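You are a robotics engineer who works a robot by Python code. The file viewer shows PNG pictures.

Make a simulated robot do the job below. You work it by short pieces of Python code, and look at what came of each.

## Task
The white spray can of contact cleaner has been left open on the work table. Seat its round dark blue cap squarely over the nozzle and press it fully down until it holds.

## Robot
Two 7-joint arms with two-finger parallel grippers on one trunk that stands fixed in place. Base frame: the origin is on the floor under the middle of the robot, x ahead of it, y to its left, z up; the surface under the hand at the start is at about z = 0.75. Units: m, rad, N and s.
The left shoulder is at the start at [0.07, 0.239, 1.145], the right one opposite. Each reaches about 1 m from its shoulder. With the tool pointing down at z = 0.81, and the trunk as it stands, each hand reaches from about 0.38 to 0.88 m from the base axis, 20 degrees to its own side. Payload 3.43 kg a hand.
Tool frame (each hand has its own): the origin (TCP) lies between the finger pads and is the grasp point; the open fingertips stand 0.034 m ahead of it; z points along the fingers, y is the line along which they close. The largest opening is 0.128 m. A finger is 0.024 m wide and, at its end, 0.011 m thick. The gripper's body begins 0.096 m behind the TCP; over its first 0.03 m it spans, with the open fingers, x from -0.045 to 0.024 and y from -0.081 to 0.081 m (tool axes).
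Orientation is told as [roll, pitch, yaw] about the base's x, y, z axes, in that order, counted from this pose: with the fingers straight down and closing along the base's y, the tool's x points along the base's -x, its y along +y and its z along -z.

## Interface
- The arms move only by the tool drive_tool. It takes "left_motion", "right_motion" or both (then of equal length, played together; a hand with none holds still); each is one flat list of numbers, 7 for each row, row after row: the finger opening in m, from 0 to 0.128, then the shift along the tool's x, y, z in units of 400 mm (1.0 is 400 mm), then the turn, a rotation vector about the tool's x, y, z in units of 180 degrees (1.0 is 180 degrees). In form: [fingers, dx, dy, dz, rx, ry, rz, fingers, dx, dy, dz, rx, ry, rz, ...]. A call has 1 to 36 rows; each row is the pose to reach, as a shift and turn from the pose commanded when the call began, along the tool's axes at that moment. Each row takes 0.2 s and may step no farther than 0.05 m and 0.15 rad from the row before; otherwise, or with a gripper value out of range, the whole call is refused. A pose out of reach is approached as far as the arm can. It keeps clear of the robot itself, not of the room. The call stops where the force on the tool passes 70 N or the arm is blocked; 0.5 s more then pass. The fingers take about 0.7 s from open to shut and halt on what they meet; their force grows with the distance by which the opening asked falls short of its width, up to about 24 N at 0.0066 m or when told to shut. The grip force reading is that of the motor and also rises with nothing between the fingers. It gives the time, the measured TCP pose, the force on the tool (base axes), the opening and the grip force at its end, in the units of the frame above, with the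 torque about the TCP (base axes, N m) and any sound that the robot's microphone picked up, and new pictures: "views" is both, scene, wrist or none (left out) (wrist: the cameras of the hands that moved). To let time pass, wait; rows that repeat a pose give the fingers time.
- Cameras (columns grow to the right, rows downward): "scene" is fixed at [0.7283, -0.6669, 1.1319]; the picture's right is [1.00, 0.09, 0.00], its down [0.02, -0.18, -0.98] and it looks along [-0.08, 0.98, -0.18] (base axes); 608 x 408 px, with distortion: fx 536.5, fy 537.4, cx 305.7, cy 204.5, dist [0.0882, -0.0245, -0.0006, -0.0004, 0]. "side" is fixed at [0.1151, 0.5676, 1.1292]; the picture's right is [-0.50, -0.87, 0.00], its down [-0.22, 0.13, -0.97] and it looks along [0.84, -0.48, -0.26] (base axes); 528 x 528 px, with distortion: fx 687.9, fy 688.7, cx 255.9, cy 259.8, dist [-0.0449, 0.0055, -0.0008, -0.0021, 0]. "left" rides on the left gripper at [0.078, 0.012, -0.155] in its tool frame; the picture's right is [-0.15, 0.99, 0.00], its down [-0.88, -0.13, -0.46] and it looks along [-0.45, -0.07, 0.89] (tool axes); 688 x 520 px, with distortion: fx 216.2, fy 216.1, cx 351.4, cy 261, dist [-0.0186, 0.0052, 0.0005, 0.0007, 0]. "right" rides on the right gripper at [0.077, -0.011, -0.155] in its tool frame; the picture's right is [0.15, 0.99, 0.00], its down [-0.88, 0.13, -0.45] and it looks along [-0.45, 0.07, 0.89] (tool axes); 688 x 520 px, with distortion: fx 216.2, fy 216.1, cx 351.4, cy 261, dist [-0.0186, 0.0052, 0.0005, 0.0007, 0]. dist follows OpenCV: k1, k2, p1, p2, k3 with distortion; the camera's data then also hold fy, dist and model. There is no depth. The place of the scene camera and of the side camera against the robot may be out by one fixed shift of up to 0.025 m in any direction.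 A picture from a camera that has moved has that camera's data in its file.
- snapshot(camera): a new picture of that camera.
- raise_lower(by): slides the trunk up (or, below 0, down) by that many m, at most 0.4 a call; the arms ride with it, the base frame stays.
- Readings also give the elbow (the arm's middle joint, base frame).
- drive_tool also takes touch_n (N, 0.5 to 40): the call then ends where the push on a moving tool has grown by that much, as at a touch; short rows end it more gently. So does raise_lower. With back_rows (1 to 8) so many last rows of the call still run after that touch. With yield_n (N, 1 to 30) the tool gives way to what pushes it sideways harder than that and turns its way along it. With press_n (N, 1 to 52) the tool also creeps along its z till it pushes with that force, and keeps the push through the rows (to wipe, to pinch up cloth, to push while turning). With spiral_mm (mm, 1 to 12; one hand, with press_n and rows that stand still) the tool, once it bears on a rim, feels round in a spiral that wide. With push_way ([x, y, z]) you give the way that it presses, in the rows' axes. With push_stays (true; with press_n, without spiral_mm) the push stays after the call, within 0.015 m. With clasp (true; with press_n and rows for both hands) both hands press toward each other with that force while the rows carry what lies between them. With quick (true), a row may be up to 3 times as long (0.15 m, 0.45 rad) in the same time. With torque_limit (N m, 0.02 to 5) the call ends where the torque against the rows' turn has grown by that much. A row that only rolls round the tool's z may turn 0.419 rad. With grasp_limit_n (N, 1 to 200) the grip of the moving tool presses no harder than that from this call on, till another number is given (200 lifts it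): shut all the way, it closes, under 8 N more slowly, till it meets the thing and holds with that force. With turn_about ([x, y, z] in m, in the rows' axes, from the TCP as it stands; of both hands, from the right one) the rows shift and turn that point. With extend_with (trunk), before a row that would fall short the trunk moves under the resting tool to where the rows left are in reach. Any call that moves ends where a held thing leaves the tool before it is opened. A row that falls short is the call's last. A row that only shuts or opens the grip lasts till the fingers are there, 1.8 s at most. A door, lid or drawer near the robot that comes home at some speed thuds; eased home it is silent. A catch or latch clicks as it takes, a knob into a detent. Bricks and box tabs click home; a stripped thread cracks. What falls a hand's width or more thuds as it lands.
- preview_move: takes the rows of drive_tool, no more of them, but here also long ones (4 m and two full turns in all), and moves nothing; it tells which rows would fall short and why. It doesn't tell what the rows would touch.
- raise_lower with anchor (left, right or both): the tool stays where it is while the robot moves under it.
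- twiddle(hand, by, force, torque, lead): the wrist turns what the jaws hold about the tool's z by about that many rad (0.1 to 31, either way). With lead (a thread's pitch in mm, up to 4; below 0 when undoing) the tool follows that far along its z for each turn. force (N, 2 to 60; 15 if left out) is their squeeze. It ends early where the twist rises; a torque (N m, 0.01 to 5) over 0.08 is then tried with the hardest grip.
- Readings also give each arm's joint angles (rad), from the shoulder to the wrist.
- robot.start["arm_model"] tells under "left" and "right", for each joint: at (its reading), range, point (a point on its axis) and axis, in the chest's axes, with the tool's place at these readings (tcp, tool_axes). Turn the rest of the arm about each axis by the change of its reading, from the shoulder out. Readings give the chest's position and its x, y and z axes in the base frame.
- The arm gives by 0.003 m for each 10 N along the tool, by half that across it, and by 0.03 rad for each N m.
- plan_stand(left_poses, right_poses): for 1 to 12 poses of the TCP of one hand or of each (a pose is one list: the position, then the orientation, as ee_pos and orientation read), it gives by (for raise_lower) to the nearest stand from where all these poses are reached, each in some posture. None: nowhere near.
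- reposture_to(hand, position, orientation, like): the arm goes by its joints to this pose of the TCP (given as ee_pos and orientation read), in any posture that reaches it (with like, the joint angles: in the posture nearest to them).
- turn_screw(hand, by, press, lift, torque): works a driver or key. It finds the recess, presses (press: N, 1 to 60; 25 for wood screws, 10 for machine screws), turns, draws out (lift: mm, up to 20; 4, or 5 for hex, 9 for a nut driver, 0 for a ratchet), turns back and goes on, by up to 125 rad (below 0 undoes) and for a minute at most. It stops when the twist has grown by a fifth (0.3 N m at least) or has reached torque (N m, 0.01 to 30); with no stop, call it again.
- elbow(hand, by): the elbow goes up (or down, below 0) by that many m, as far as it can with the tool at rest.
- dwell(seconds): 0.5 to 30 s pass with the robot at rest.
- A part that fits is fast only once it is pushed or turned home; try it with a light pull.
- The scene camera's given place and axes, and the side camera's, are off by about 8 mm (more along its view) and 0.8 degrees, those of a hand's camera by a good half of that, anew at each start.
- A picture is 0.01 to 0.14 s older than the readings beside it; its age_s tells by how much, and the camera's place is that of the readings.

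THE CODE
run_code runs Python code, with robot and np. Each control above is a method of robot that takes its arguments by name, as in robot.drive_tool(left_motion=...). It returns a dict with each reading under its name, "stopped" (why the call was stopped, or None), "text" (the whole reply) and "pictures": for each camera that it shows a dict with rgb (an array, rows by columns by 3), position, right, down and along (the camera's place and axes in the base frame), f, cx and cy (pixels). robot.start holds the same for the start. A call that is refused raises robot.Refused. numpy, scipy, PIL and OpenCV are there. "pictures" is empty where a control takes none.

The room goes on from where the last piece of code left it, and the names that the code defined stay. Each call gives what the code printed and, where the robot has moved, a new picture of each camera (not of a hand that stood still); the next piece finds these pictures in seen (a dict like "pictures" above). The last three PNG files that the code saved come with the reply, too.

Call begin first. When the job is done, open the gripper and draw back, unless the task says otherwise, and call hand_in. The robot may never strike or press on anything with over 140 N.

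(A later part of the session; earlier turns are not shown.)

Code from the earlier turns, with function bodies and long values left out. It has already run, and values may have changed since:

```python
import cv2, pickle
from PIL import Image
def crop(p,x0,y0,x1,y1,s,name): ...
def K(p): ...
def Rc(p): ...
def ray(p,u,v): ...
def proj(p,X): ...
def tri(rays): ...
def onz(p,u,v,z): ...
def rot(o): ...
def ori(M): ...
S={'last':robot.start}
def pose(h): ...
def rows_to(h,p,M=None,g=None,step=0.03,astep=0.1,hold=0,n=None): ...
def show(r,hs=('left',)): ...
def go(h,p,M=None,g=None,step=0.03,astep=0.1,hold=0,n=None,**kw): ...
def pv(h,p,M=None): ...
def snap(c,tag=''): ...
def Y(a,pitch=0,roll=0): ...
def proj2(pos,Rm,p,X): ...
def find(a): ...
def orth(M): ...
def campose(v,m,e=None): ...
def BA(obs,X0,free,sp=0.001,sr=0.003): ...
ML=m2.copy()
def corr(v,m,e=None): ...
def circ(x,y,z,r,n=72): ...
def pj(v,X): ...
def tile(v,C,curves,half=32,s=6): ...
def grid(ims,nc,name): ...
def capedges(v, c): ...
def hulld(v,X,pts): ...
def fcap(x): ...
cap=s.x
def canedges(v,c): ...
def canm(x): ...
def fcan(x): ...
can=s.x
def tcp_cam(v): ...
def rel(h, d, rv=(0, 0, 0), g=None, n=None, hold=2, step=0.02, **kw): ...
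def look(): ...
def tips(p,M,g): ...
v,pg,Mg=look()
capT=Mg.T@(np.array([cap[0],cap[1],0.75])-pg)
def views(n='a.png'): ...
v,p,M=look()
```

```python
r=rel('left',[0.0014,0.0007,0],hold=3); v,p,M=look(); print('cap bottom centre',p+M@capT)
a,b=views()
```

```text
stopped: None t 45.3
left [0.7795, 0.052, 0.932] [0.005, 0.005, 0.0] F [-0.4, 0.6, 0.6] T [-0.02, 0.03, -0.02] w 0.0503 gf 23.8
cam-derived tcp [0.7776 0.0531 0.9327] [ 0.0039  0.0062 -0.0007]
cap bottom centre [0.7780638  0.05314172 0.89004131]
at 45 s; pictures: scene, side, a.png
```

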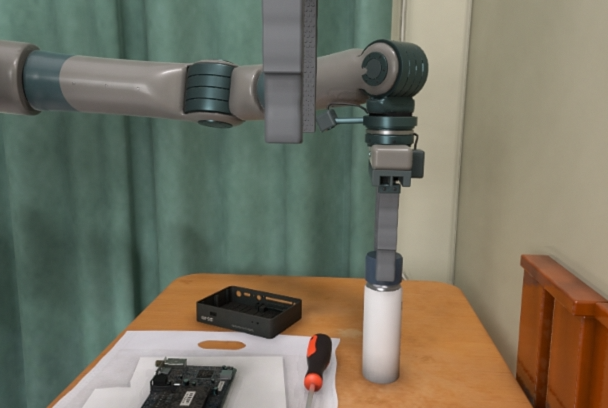

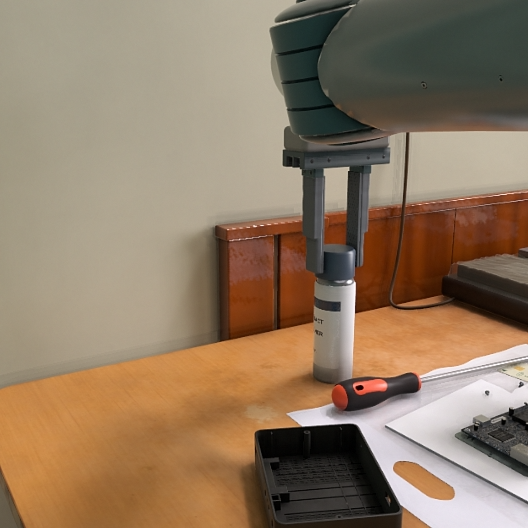

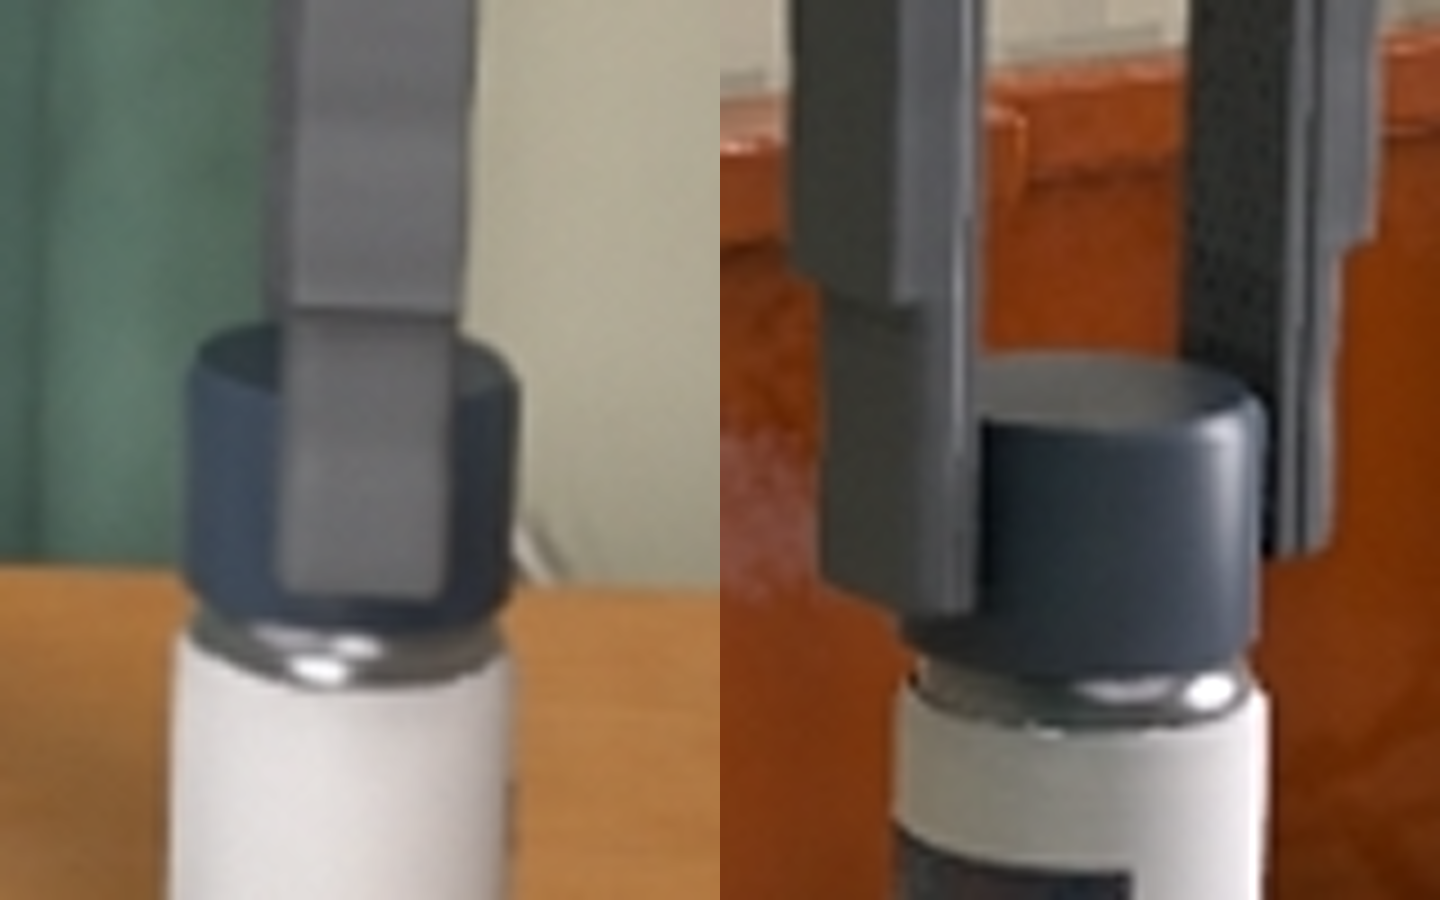

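```python
r=rel('left',[0,-0.0003,-0.012],step=0.001,touch_n=4); print(r['text'][:420]); v,p,M=look(); print('cap bottom centre',p+M@capT)
a,b=views()
```

```text
stopped: stopped in row 12 (left hand): the force on the tool changed by as much as was asked; the commanded pose now lies on the row's line, as far along as the tool got t 48.2
left [0.7765, 0.0522, 0.9246] [0.003, 0.003, 0.0] F [1.1, -1.1, 1.5] T [-0.05, -0.03, -0.01] w 0.0503 gf 23.7
clock: 48.2
left_ee_pos: [0.7765, 0.0522, 0.9246]
left_orientation: [0.003, 0.003, 0.0]
left_wrist_force: [1.1, -1.1, 1.5]
left_torque: [-0.05, -0.03, -0.01]
left_grip_width: 0.0503
left_finger_force: 23.7
left_joint angles: [1.48, 0.099, -1.337, 0.841, 1.353, -1.676, 0.719]
left_elbow: [0.4974, 0.2517, 1.1361]
right_ee_pos: [0.6833, -0.2374, 1.1351]
right_orientation: [-0.002, 0.003, 0.0]
right_wrist_force: [-0.3, 1
cam-derived tcp [0.776  0.0525 0.9238] [ 0.0019  0.0027 -0.0001]
cap bottom centre [0.77666376 0.05238779 0.88113437]
at 48 s; pictures: scene, left, side, a.png
```

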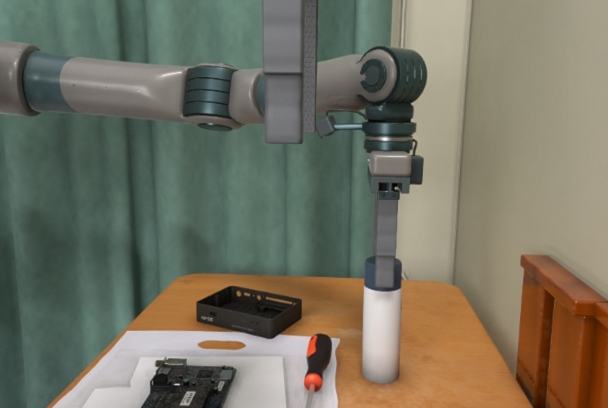

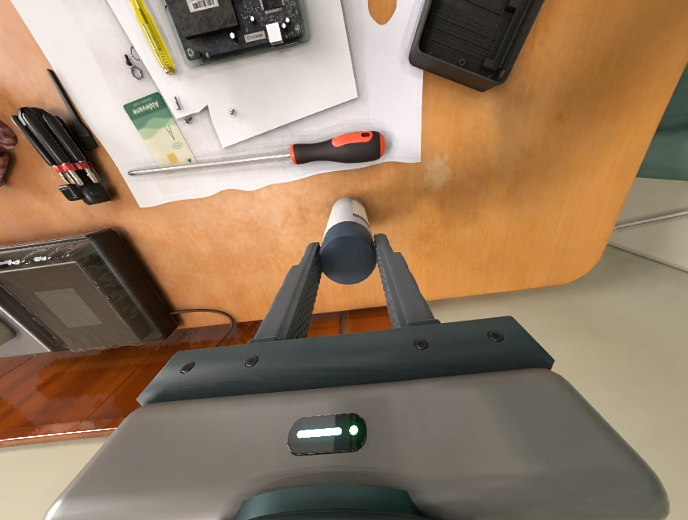

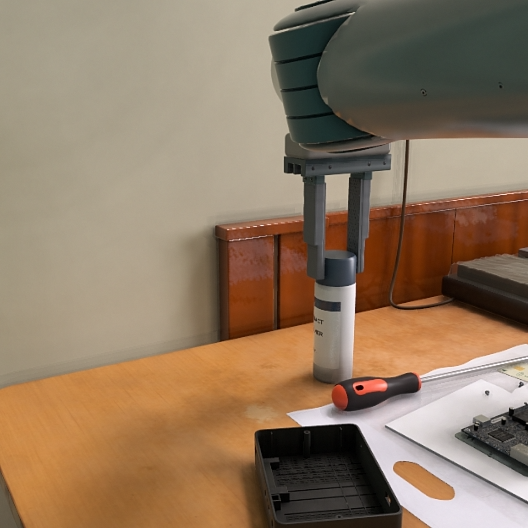

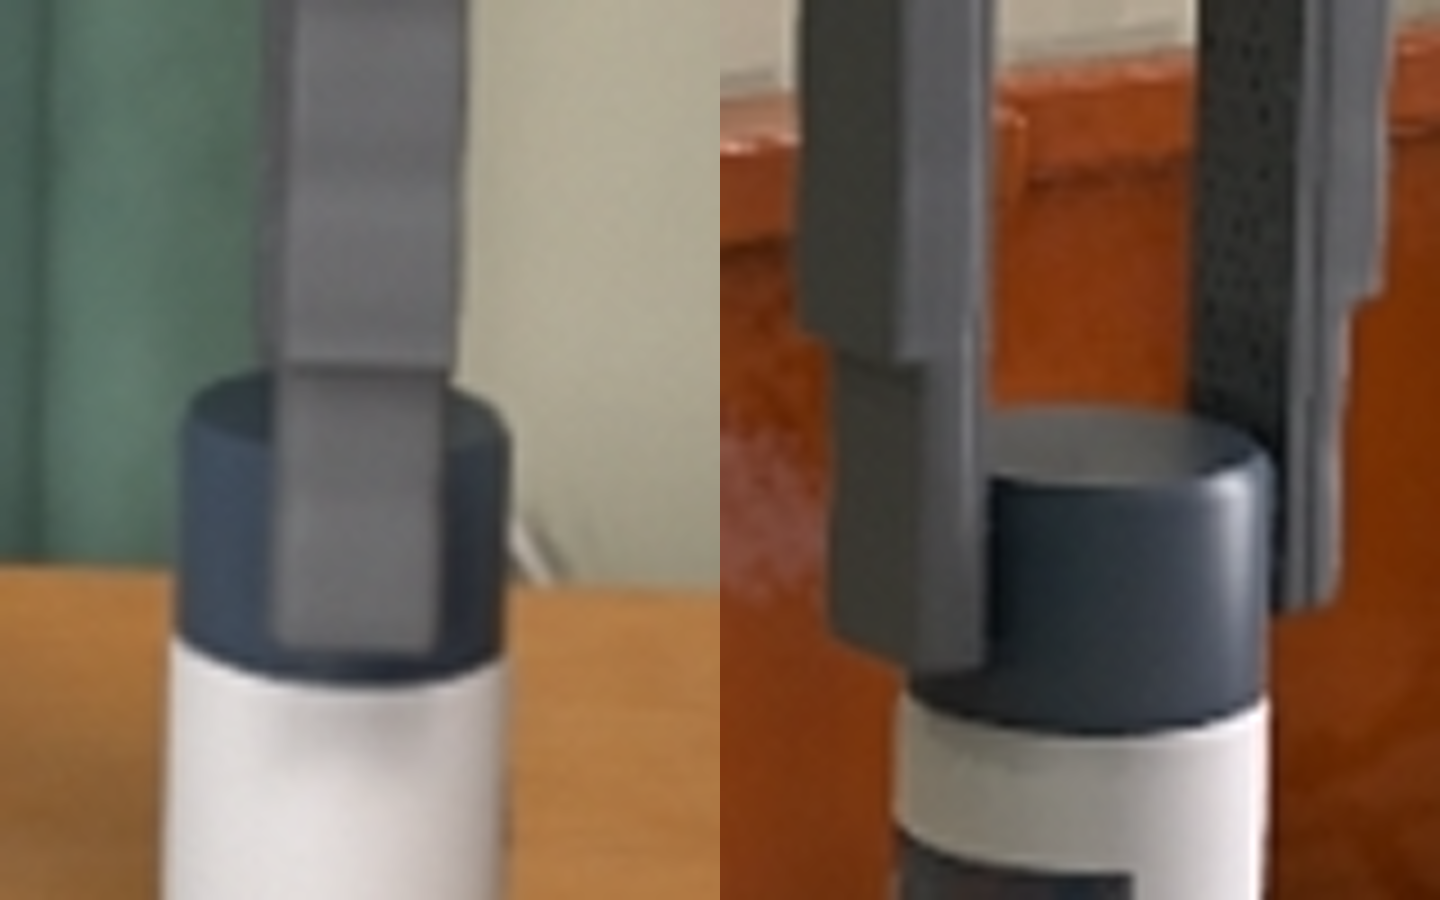

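```python
def extra(r):
    for l in r['text'].split('\n'):
        if not l.startswith(('left_','right_','chest','trunk','clock','left joints')) or 'left_mean' in l: print('   >',l)
for F in (10,20):
    r=rel('left',[0,0,0],hold=7,press_n=F); extra(r); v,p,M=look()
a,b=views()
```

```text
stopped: None t 50.0
left [0.7766, 0.0521, 0.9243] [-0.002, 0.0, -0.002] F [2.3, -1.0, 9.4] T [-0.08, -0.05, 0.05] w 0.0503 gf 23.7
   > left_mean force: [1.43, -1.37, 8.34]
cam-derived tcp [0.7771 0.0516 0.9242] [-0.0024  0.0008  0.0002]
stopped: None t 51.8
left [0.7767, 0.052, 0.9242] [-0.002, 0.0, 0.0] F [1.8, 0.3, 18.6] T [-0.06, 0.08, 0.02] w 0.0503 gf 24.0
   > left_mean force: [2.0, -0.75, 18.39]
   > heard: snap
cam-derived tcp [0.7772 0.0516 0.9241] [-0.0021  0.0008  0.0006]
at 52 s; pictures: scene, side, a.png
```

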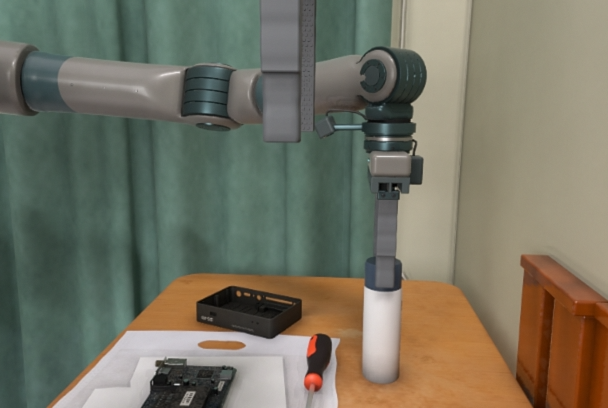

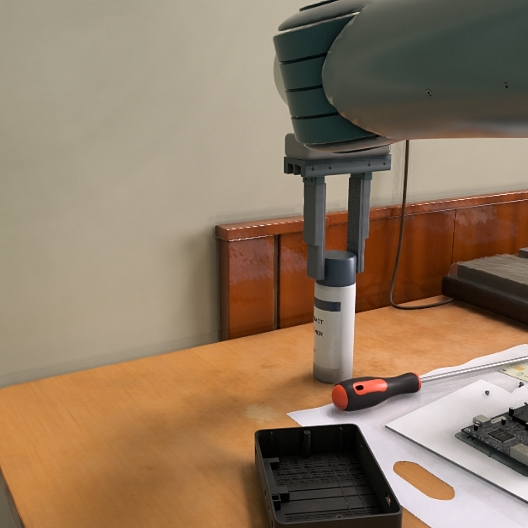

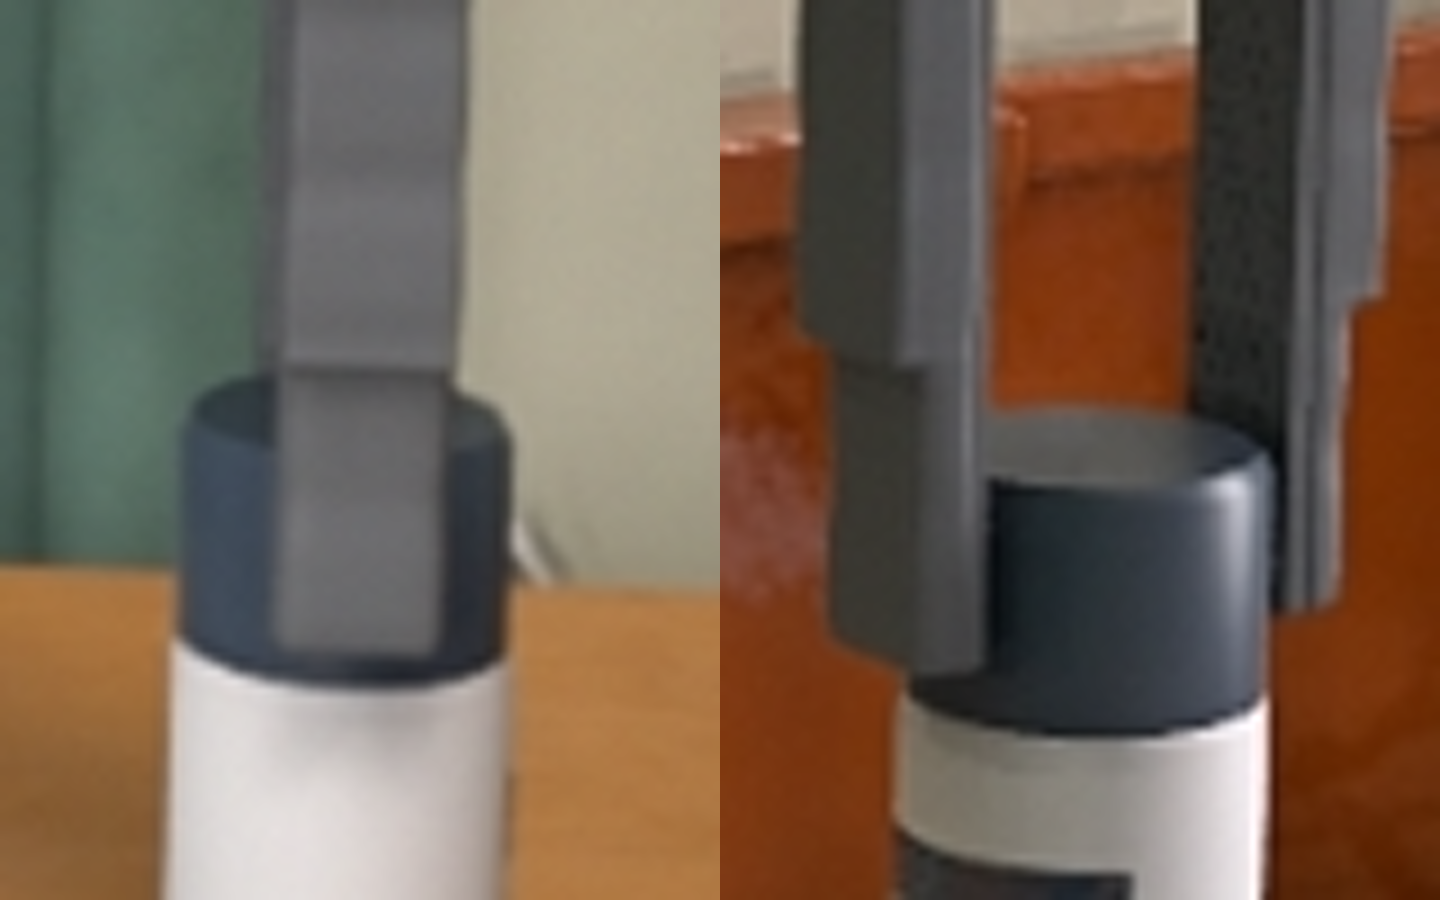

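```python
r=rel('left',[0,0,0],hold=6,press_n=27); extra(r); v,p,M=look()
r=rel('left',[0,0,0.004],step=0.001,hold=3); extra(r); v,p,M=look()
def full(n='a.png'):
    a=snap('scene');b=snap('side')
    ia=cv2.resize(a['rgb'][240:400,345:425],None,fx=6,fy=6,interpolation=cv2.INTER_CUBIC)
    ib=cv2.resize(b['rgb'][235:395,295:375],None,fx=6,fy=6,interpolation=cv2.INTER_CUBIC)
    im=np.hstack([ia,ib]);Image.fromarray(im).save(n);return im
im0=full()
```

```text
stopped: None t 53.4
left [0.7787, 0.0509, 0.9219] [-0.001, -0.003, 0.001] F [1.8, -0.1, 26.4] T [0.01, -0.08, -0.04] w 0.0503 gf 23.6
   > left_mean force: [1.74, -0.23, 24.71]
cam-derived tcp [0.7768 0.0516 0.9231] [-0.0001 -0.0034 -0.0005]
stopped: None t 54.9
left [0.7787, 0.0509, 0.9219] [-0.001, -0.003, 0.001] F [0.8, -1.1, 20.3] T [0.0, -0.08, 0.02] w 0.0503 gf 24.0
   > left_mean force: [1.24, -0.12, 20.48]
cam-derived tcp [0.7769 0.0515 0.9232] [-0.     -0.0029 -0.0007]
at 55 s; pictures: scene, side, a.png
```

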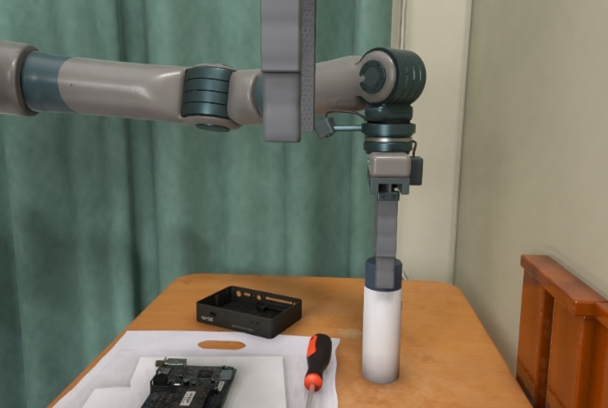

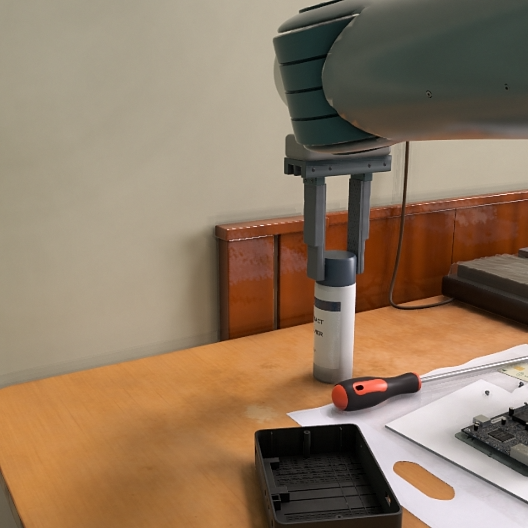

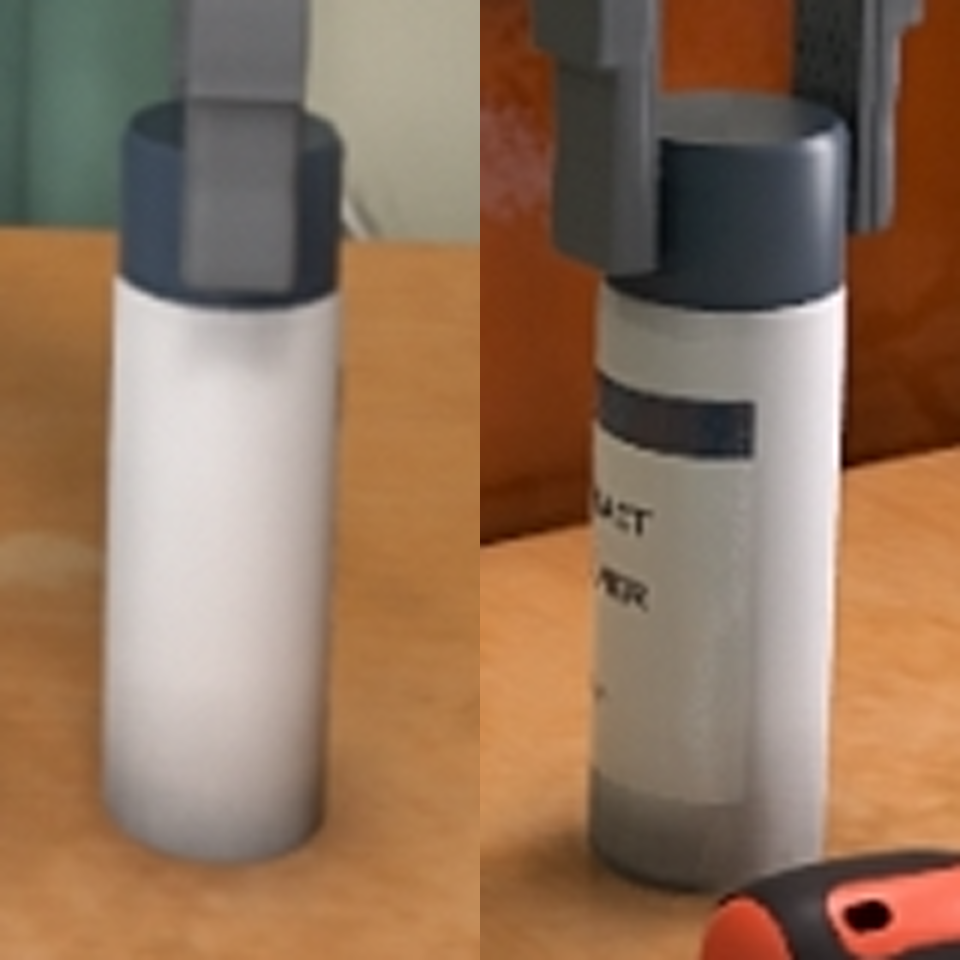

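```python
z0=p[2]
for i in range(10):
    r=rel('left',[0,0,0.002],step=0.001,hold=3); extra(r); v,p,M=look()
    if p[2]>z0+0.003: break
im1=full()
```

```text
stopped: None t 56.0
left [0.7787, 0.0509, 0.9219] [-0.001, -0.002, -0.001] F [1.9, -0.9, 15.0] T [-0.04, -0.09, -0.02] w 0.0503 gf 24.1
   > left_mean force: [1.44, -1.14, 15.3]
cam-derived tcp [0.7768 0.0517 0.9231] [-0.0003 -0.0023 -0.0009]
stopped: None t 57.1
left [0.7792, 0.0507, 0.9221] [-0.003, -0.001, -0.001] F [0.0, -0.8, 11.6] T [-0.06, -0.09, 0.0] w 0.0503 gf 23.2
   > left_mean force: [-0.17, -1.43, 12.06]
cam-derived tcp [0.7782 0.0497 0.9232] [-0.0004  0.0005  0.0002]
stopped: None t 58.2
left [0.7791, 0.0507, 0.9221] [-0.003, -0.003, -0.001] F [1.2, -0.1, 9.0] T [-0.02, -0.16, -0.02] w 0.0503 gf 23.9
   > left_mean force: [0.94, -1.0, 9.84]
cam-derived tcp [0.7781 0.0498 0.9232] [-0.0001 -0.0001  0.0001]
stopped: None t 59.3
left [0.7773, 0.0527, 0.9228] [-0.005, -0.001, 0.0] F [0.8, -2.3, 3.9] T [-0.17, -0.23, 0.0] w 0.0503 gf 23.9
   > left_mean force: [1.14, -1.16, 5.14]
cam-derived tcp [0.7765 0.0525 0.9235] [-0.0043 -0.001  -0.0009]
stopped: None t 60.4
left [0.7769, 0.0532, 0.9228] [-0.002, 0.001, -0.002] F [0.7, -0.8, 1.2] T [-0.07, -0.09, -0.03] w 0.0503 gf 23.5
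   > left_mean force: [0.76, -0.51, 1.13]
cam-derived tcp [0.7772 0.0525 0.9232] [-0.0008  0.0025 -0.0012]
stopped: None t 61.5
left [0.7767, 0.0531, 0.9234] [0.002, 0.006, 0.0] F [0.1, 0.7, -2.1] T [0.0, 0.01, -0.03] w 0.0503 gf 24.2
   > left_mean force: [0.11, 0.09, -1.96]
cam-derived tcp [0.7768 0.0538 0.9235] [ 0.0022  0.0049 -0.0014]
stopped: None t 62.6
left [0.7764, 0.0529, 0.926] [0.002, 0.006, 0.0] F [-0.4, 0.4, -1.3] T [0.0, -0.01, 0.06] w 0.0503 gf 23.6
   > left_mean force: [0.07, 0.09, -2.2]
cam-derived tcp [0.776  0.0545 0.9249] [0.0023 0.005  0.0007]
stopped: None t 63.7
left [0.7763, 0.0538, 0.9274] [0.002, 0.006, 0.0] F [-0.2, -0.8, -3.0] T [0.0, 0.0, 0.0] w 0.0503 gf 24.3
   > left_mean force: [-0.03, -0.17, -2.22]
cam-derived tcp [0.7764 0.0537 0.928 ] [ 0.0033  0.0035 -0.    ]
at 64 s; pictures: scene, left, side, a.png
```

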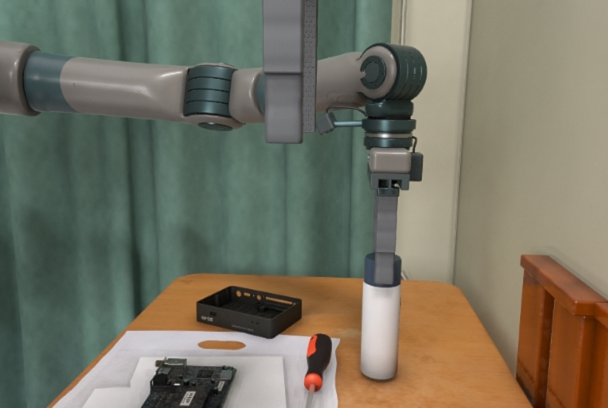

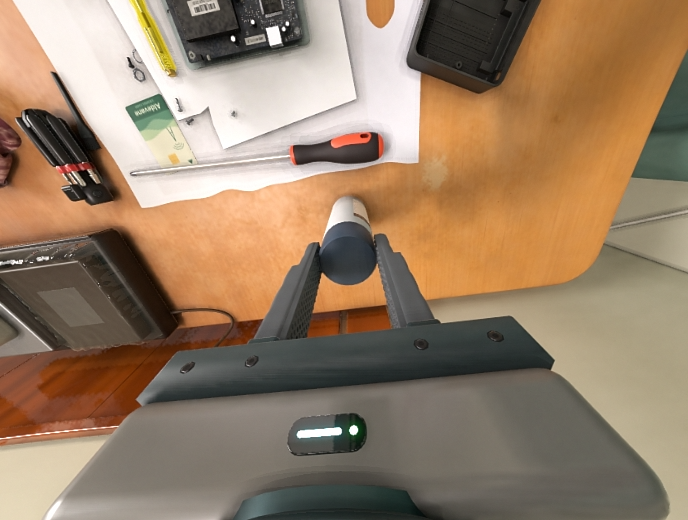

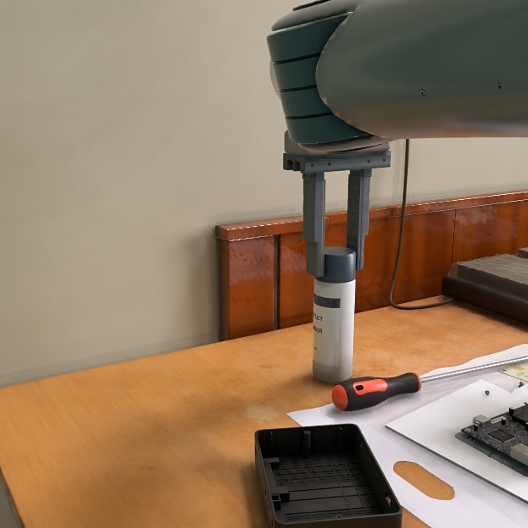

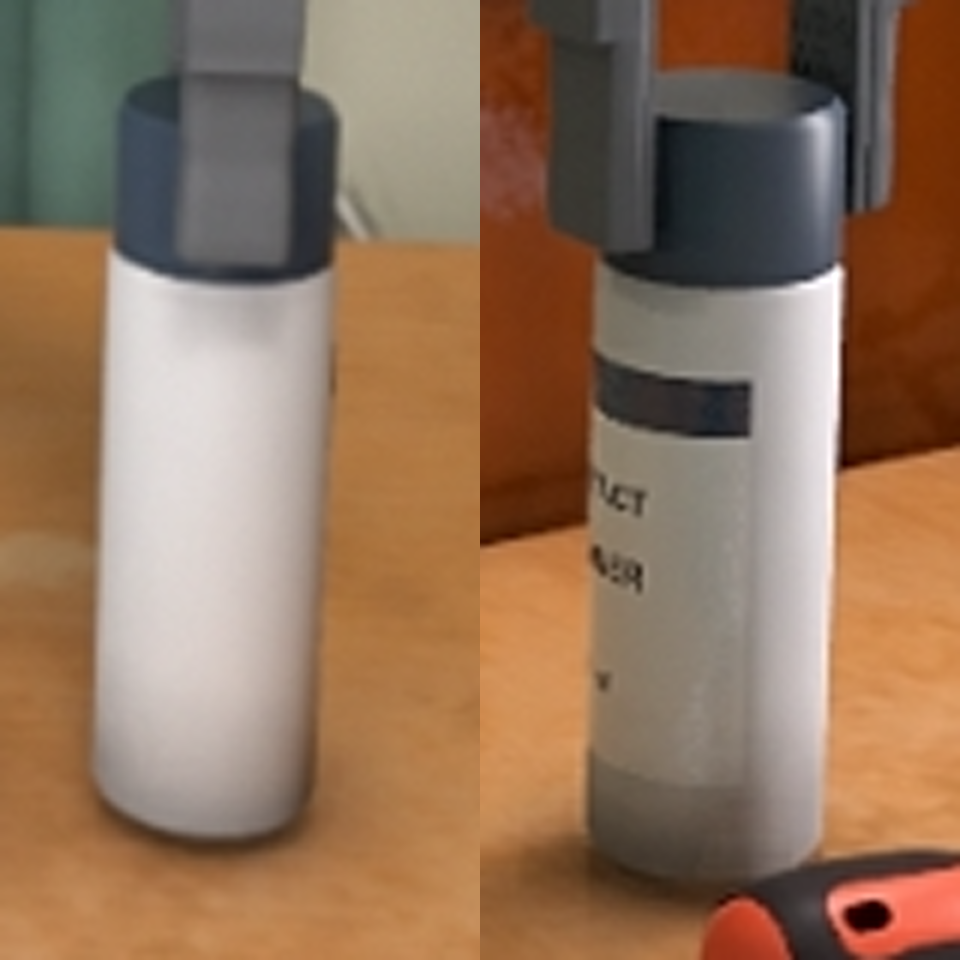

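```python
r=rel('left',[0.001,-0.001,-0.010],step=0.001,touch_n=5); extra(r); v,p,M=look()
r=robot.dwell(seconds=0.6);S['last']=r;show(r);extra(r)
im2=full()
```

```text
stopped: stopped in row 10 (left hand): the force on the tool changed by as much as was asked; the commanded pose now lies on the row's line, as far along as the tool got t 66.3
left [0.7764, 0.0526, 0.9242] [0.002, 0.006, 0.0] F [0.1, -0.1, 0.7] T [0.01, 0.04, 0.01] w 0.0503 gf 23.8
   > stopped in row 10 (left hand): the force on the tool changed by as much as was asked; the commanded pose now lies on the row's line, as far along as the tool got
cam-derived tcp [0.7776 0.0521 0.9237] [0.0032 0.006  0.0003]
stopped: None t 66.9
left [0.7764, 0.0527, 0.9242] [0.002, 0.006, 0.0] F [-1.4, -0.7, 0.9] T [0.02, 0.05, 0.02] w 0.0503 gf 23.9
   > left_mean force: [-0.43, 0.21, 0.37]
at 67 s; pictures: scene, left, side, a.png
```

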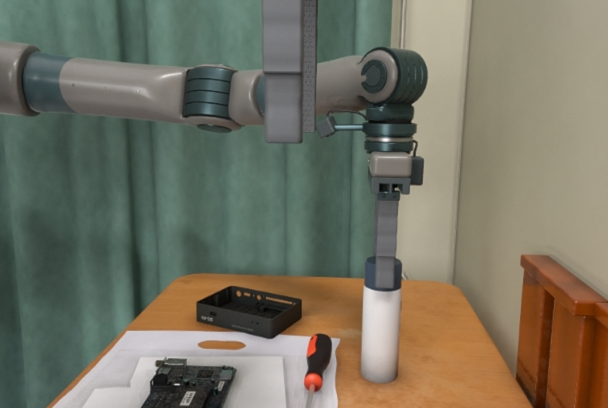

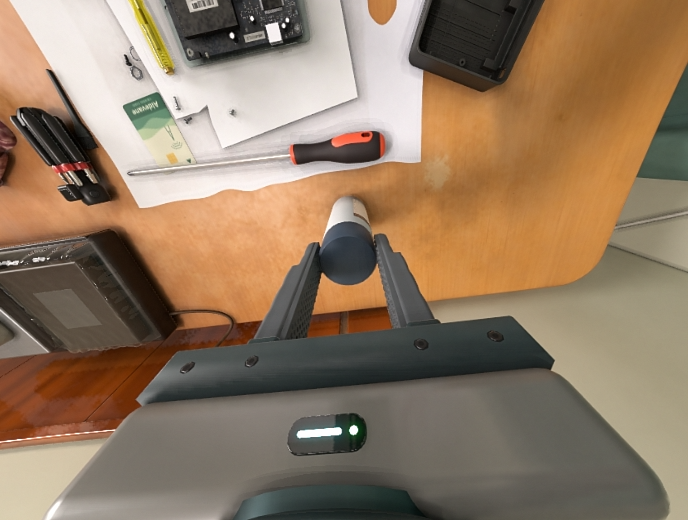

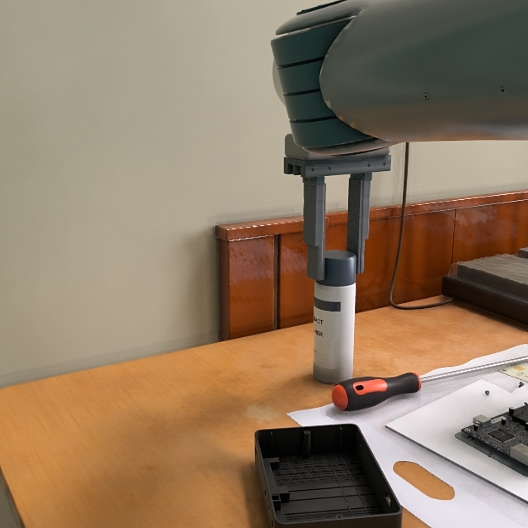

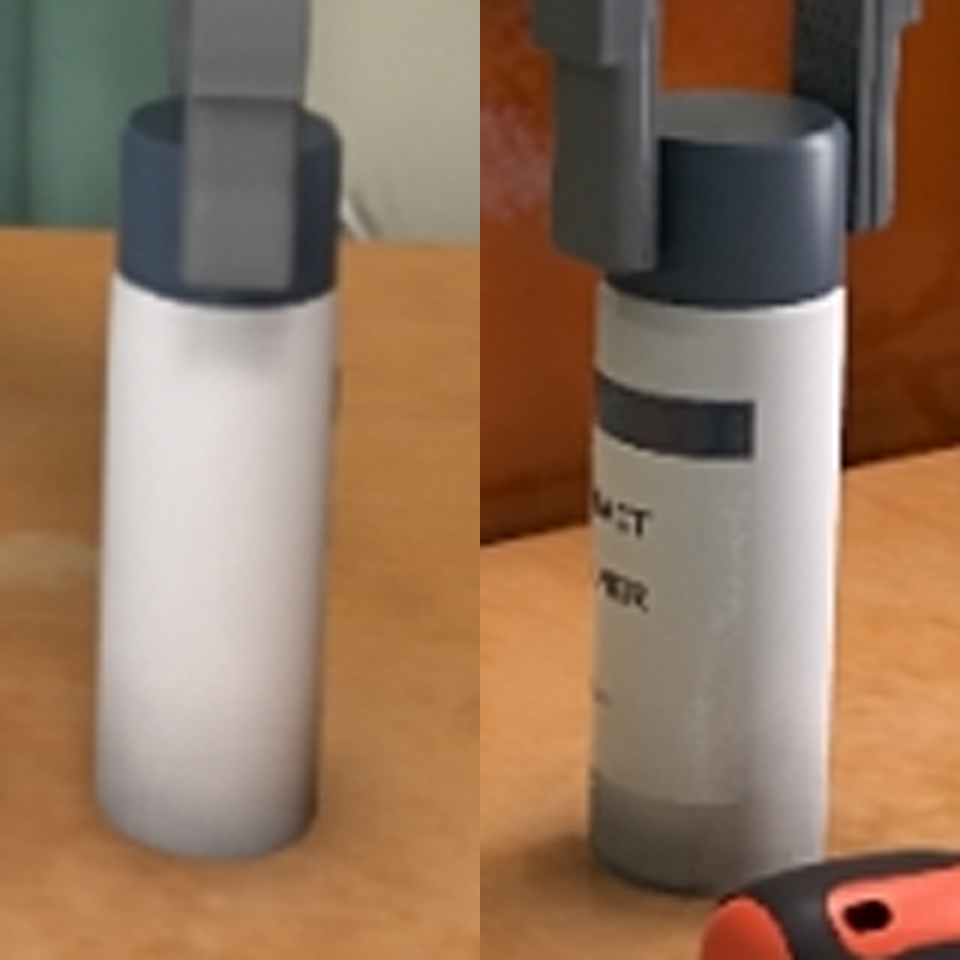

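```python
r=rel('left',[0,0,0],g=0.056,hold=3); extra(r)
r=rel('left',[0,0,0],g=0.10,hold=3); extra(r)
r=rel('left',[0,0,0.09],step=0.02,hold=0); extra(r)
r=rel('left',[-0.08,0.20,0.02],g=0.128,step=0.03); extra(r)
r=robot.dwell(seconds=1.5);S['last']=r;extra(r)
im3=full()
v,p,M=look()
grid([tile(corr(v,ML),[*can[:2],.85],[],half=60,s=6)],1,'b.png')
```

```text
stopped: None t 67.8
left [0.7765, 0.053, 0.9239] [-0.004, 0.004, -0.002] F [1.3, 0.3, -0.7] T [0.04, 0.03, 0.02] w 0.0565 gf 0.0
   > left_mean force: [0.14, -0.07, 0.06]
stopped: None t 69.0
left [0.7775, 0.0514, 0.9235] [-0.004, 0.007, 0.0] F [-0.2, -0.4, -1.4] T [0.0, -0.04, 0.01] w 0.0999 gf 0.0
   > left_mean force: [0.14, -0.02, -0.12]
stopped: None t 70.5
left [0.7785, 0.0545, 1.0127] [-0.004, 0.007, -0.002] F [0.2, 0.6, -0.1] T [0.02, 0.02, 0.01] w 0.0999 gf 0.0
stopped: None t 73.3
left [0.6987, 0.2522, 1.0354] [-0.003, 0.007, -0.002] F [0.1, 0.9, -0.8] T [-0.04, -0.03, 0.02] w 0.1278 gf 0.1
   > left_mean force: [-0.1, 0.15, 0.02]
   > left_mean force: [0.11, -0.09, -0.03]
cam-derived tcp [0.6983 0.2515 1.0347] [-0.0028  0.0075 -0.0015]
at 75 s; pictures: scene, left, side, a.png, b.png
```

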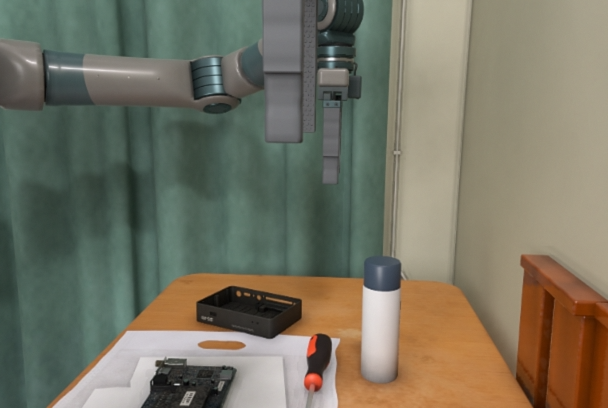

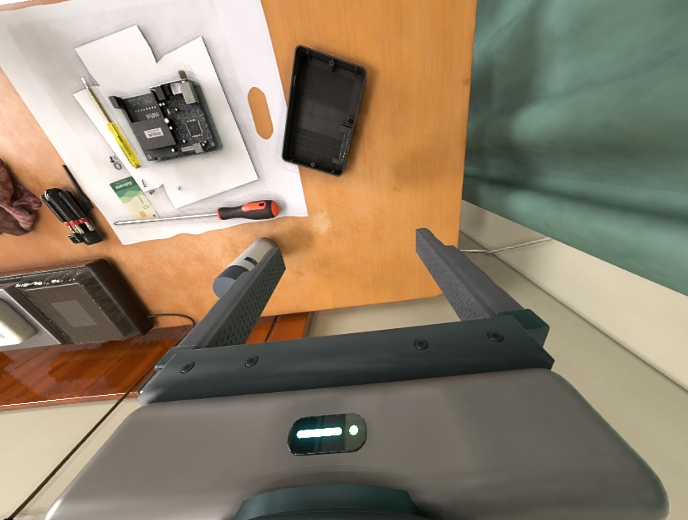

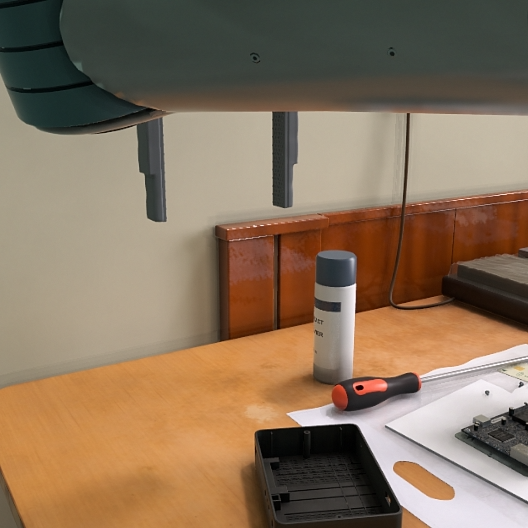

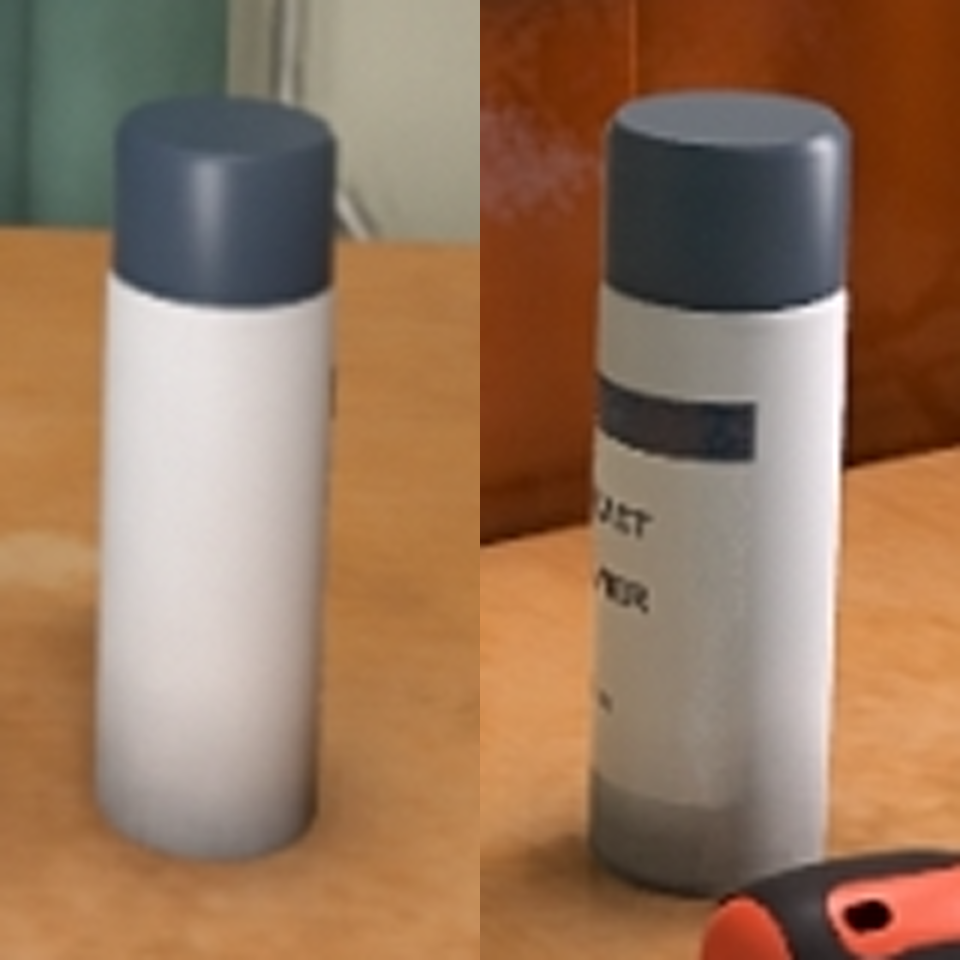

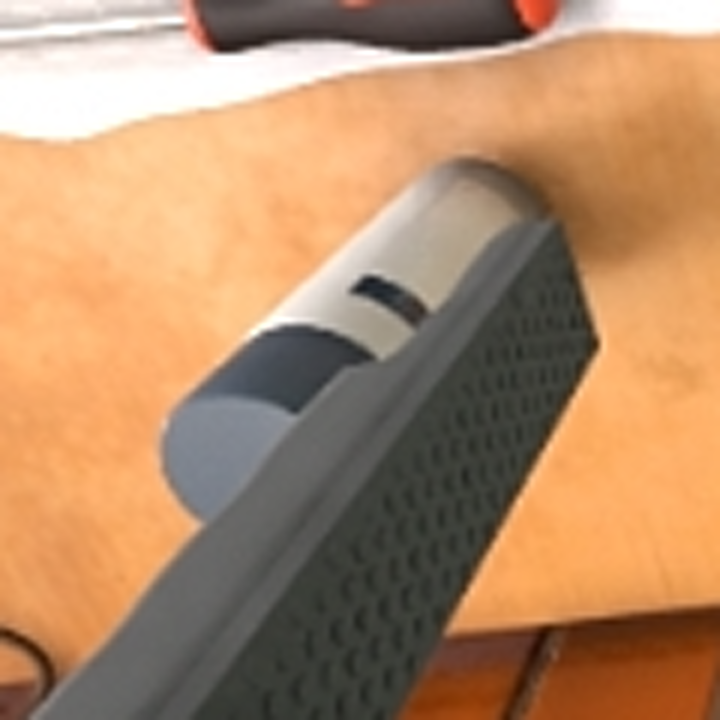

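Request:
hand_in()

```text
Handed in.
```

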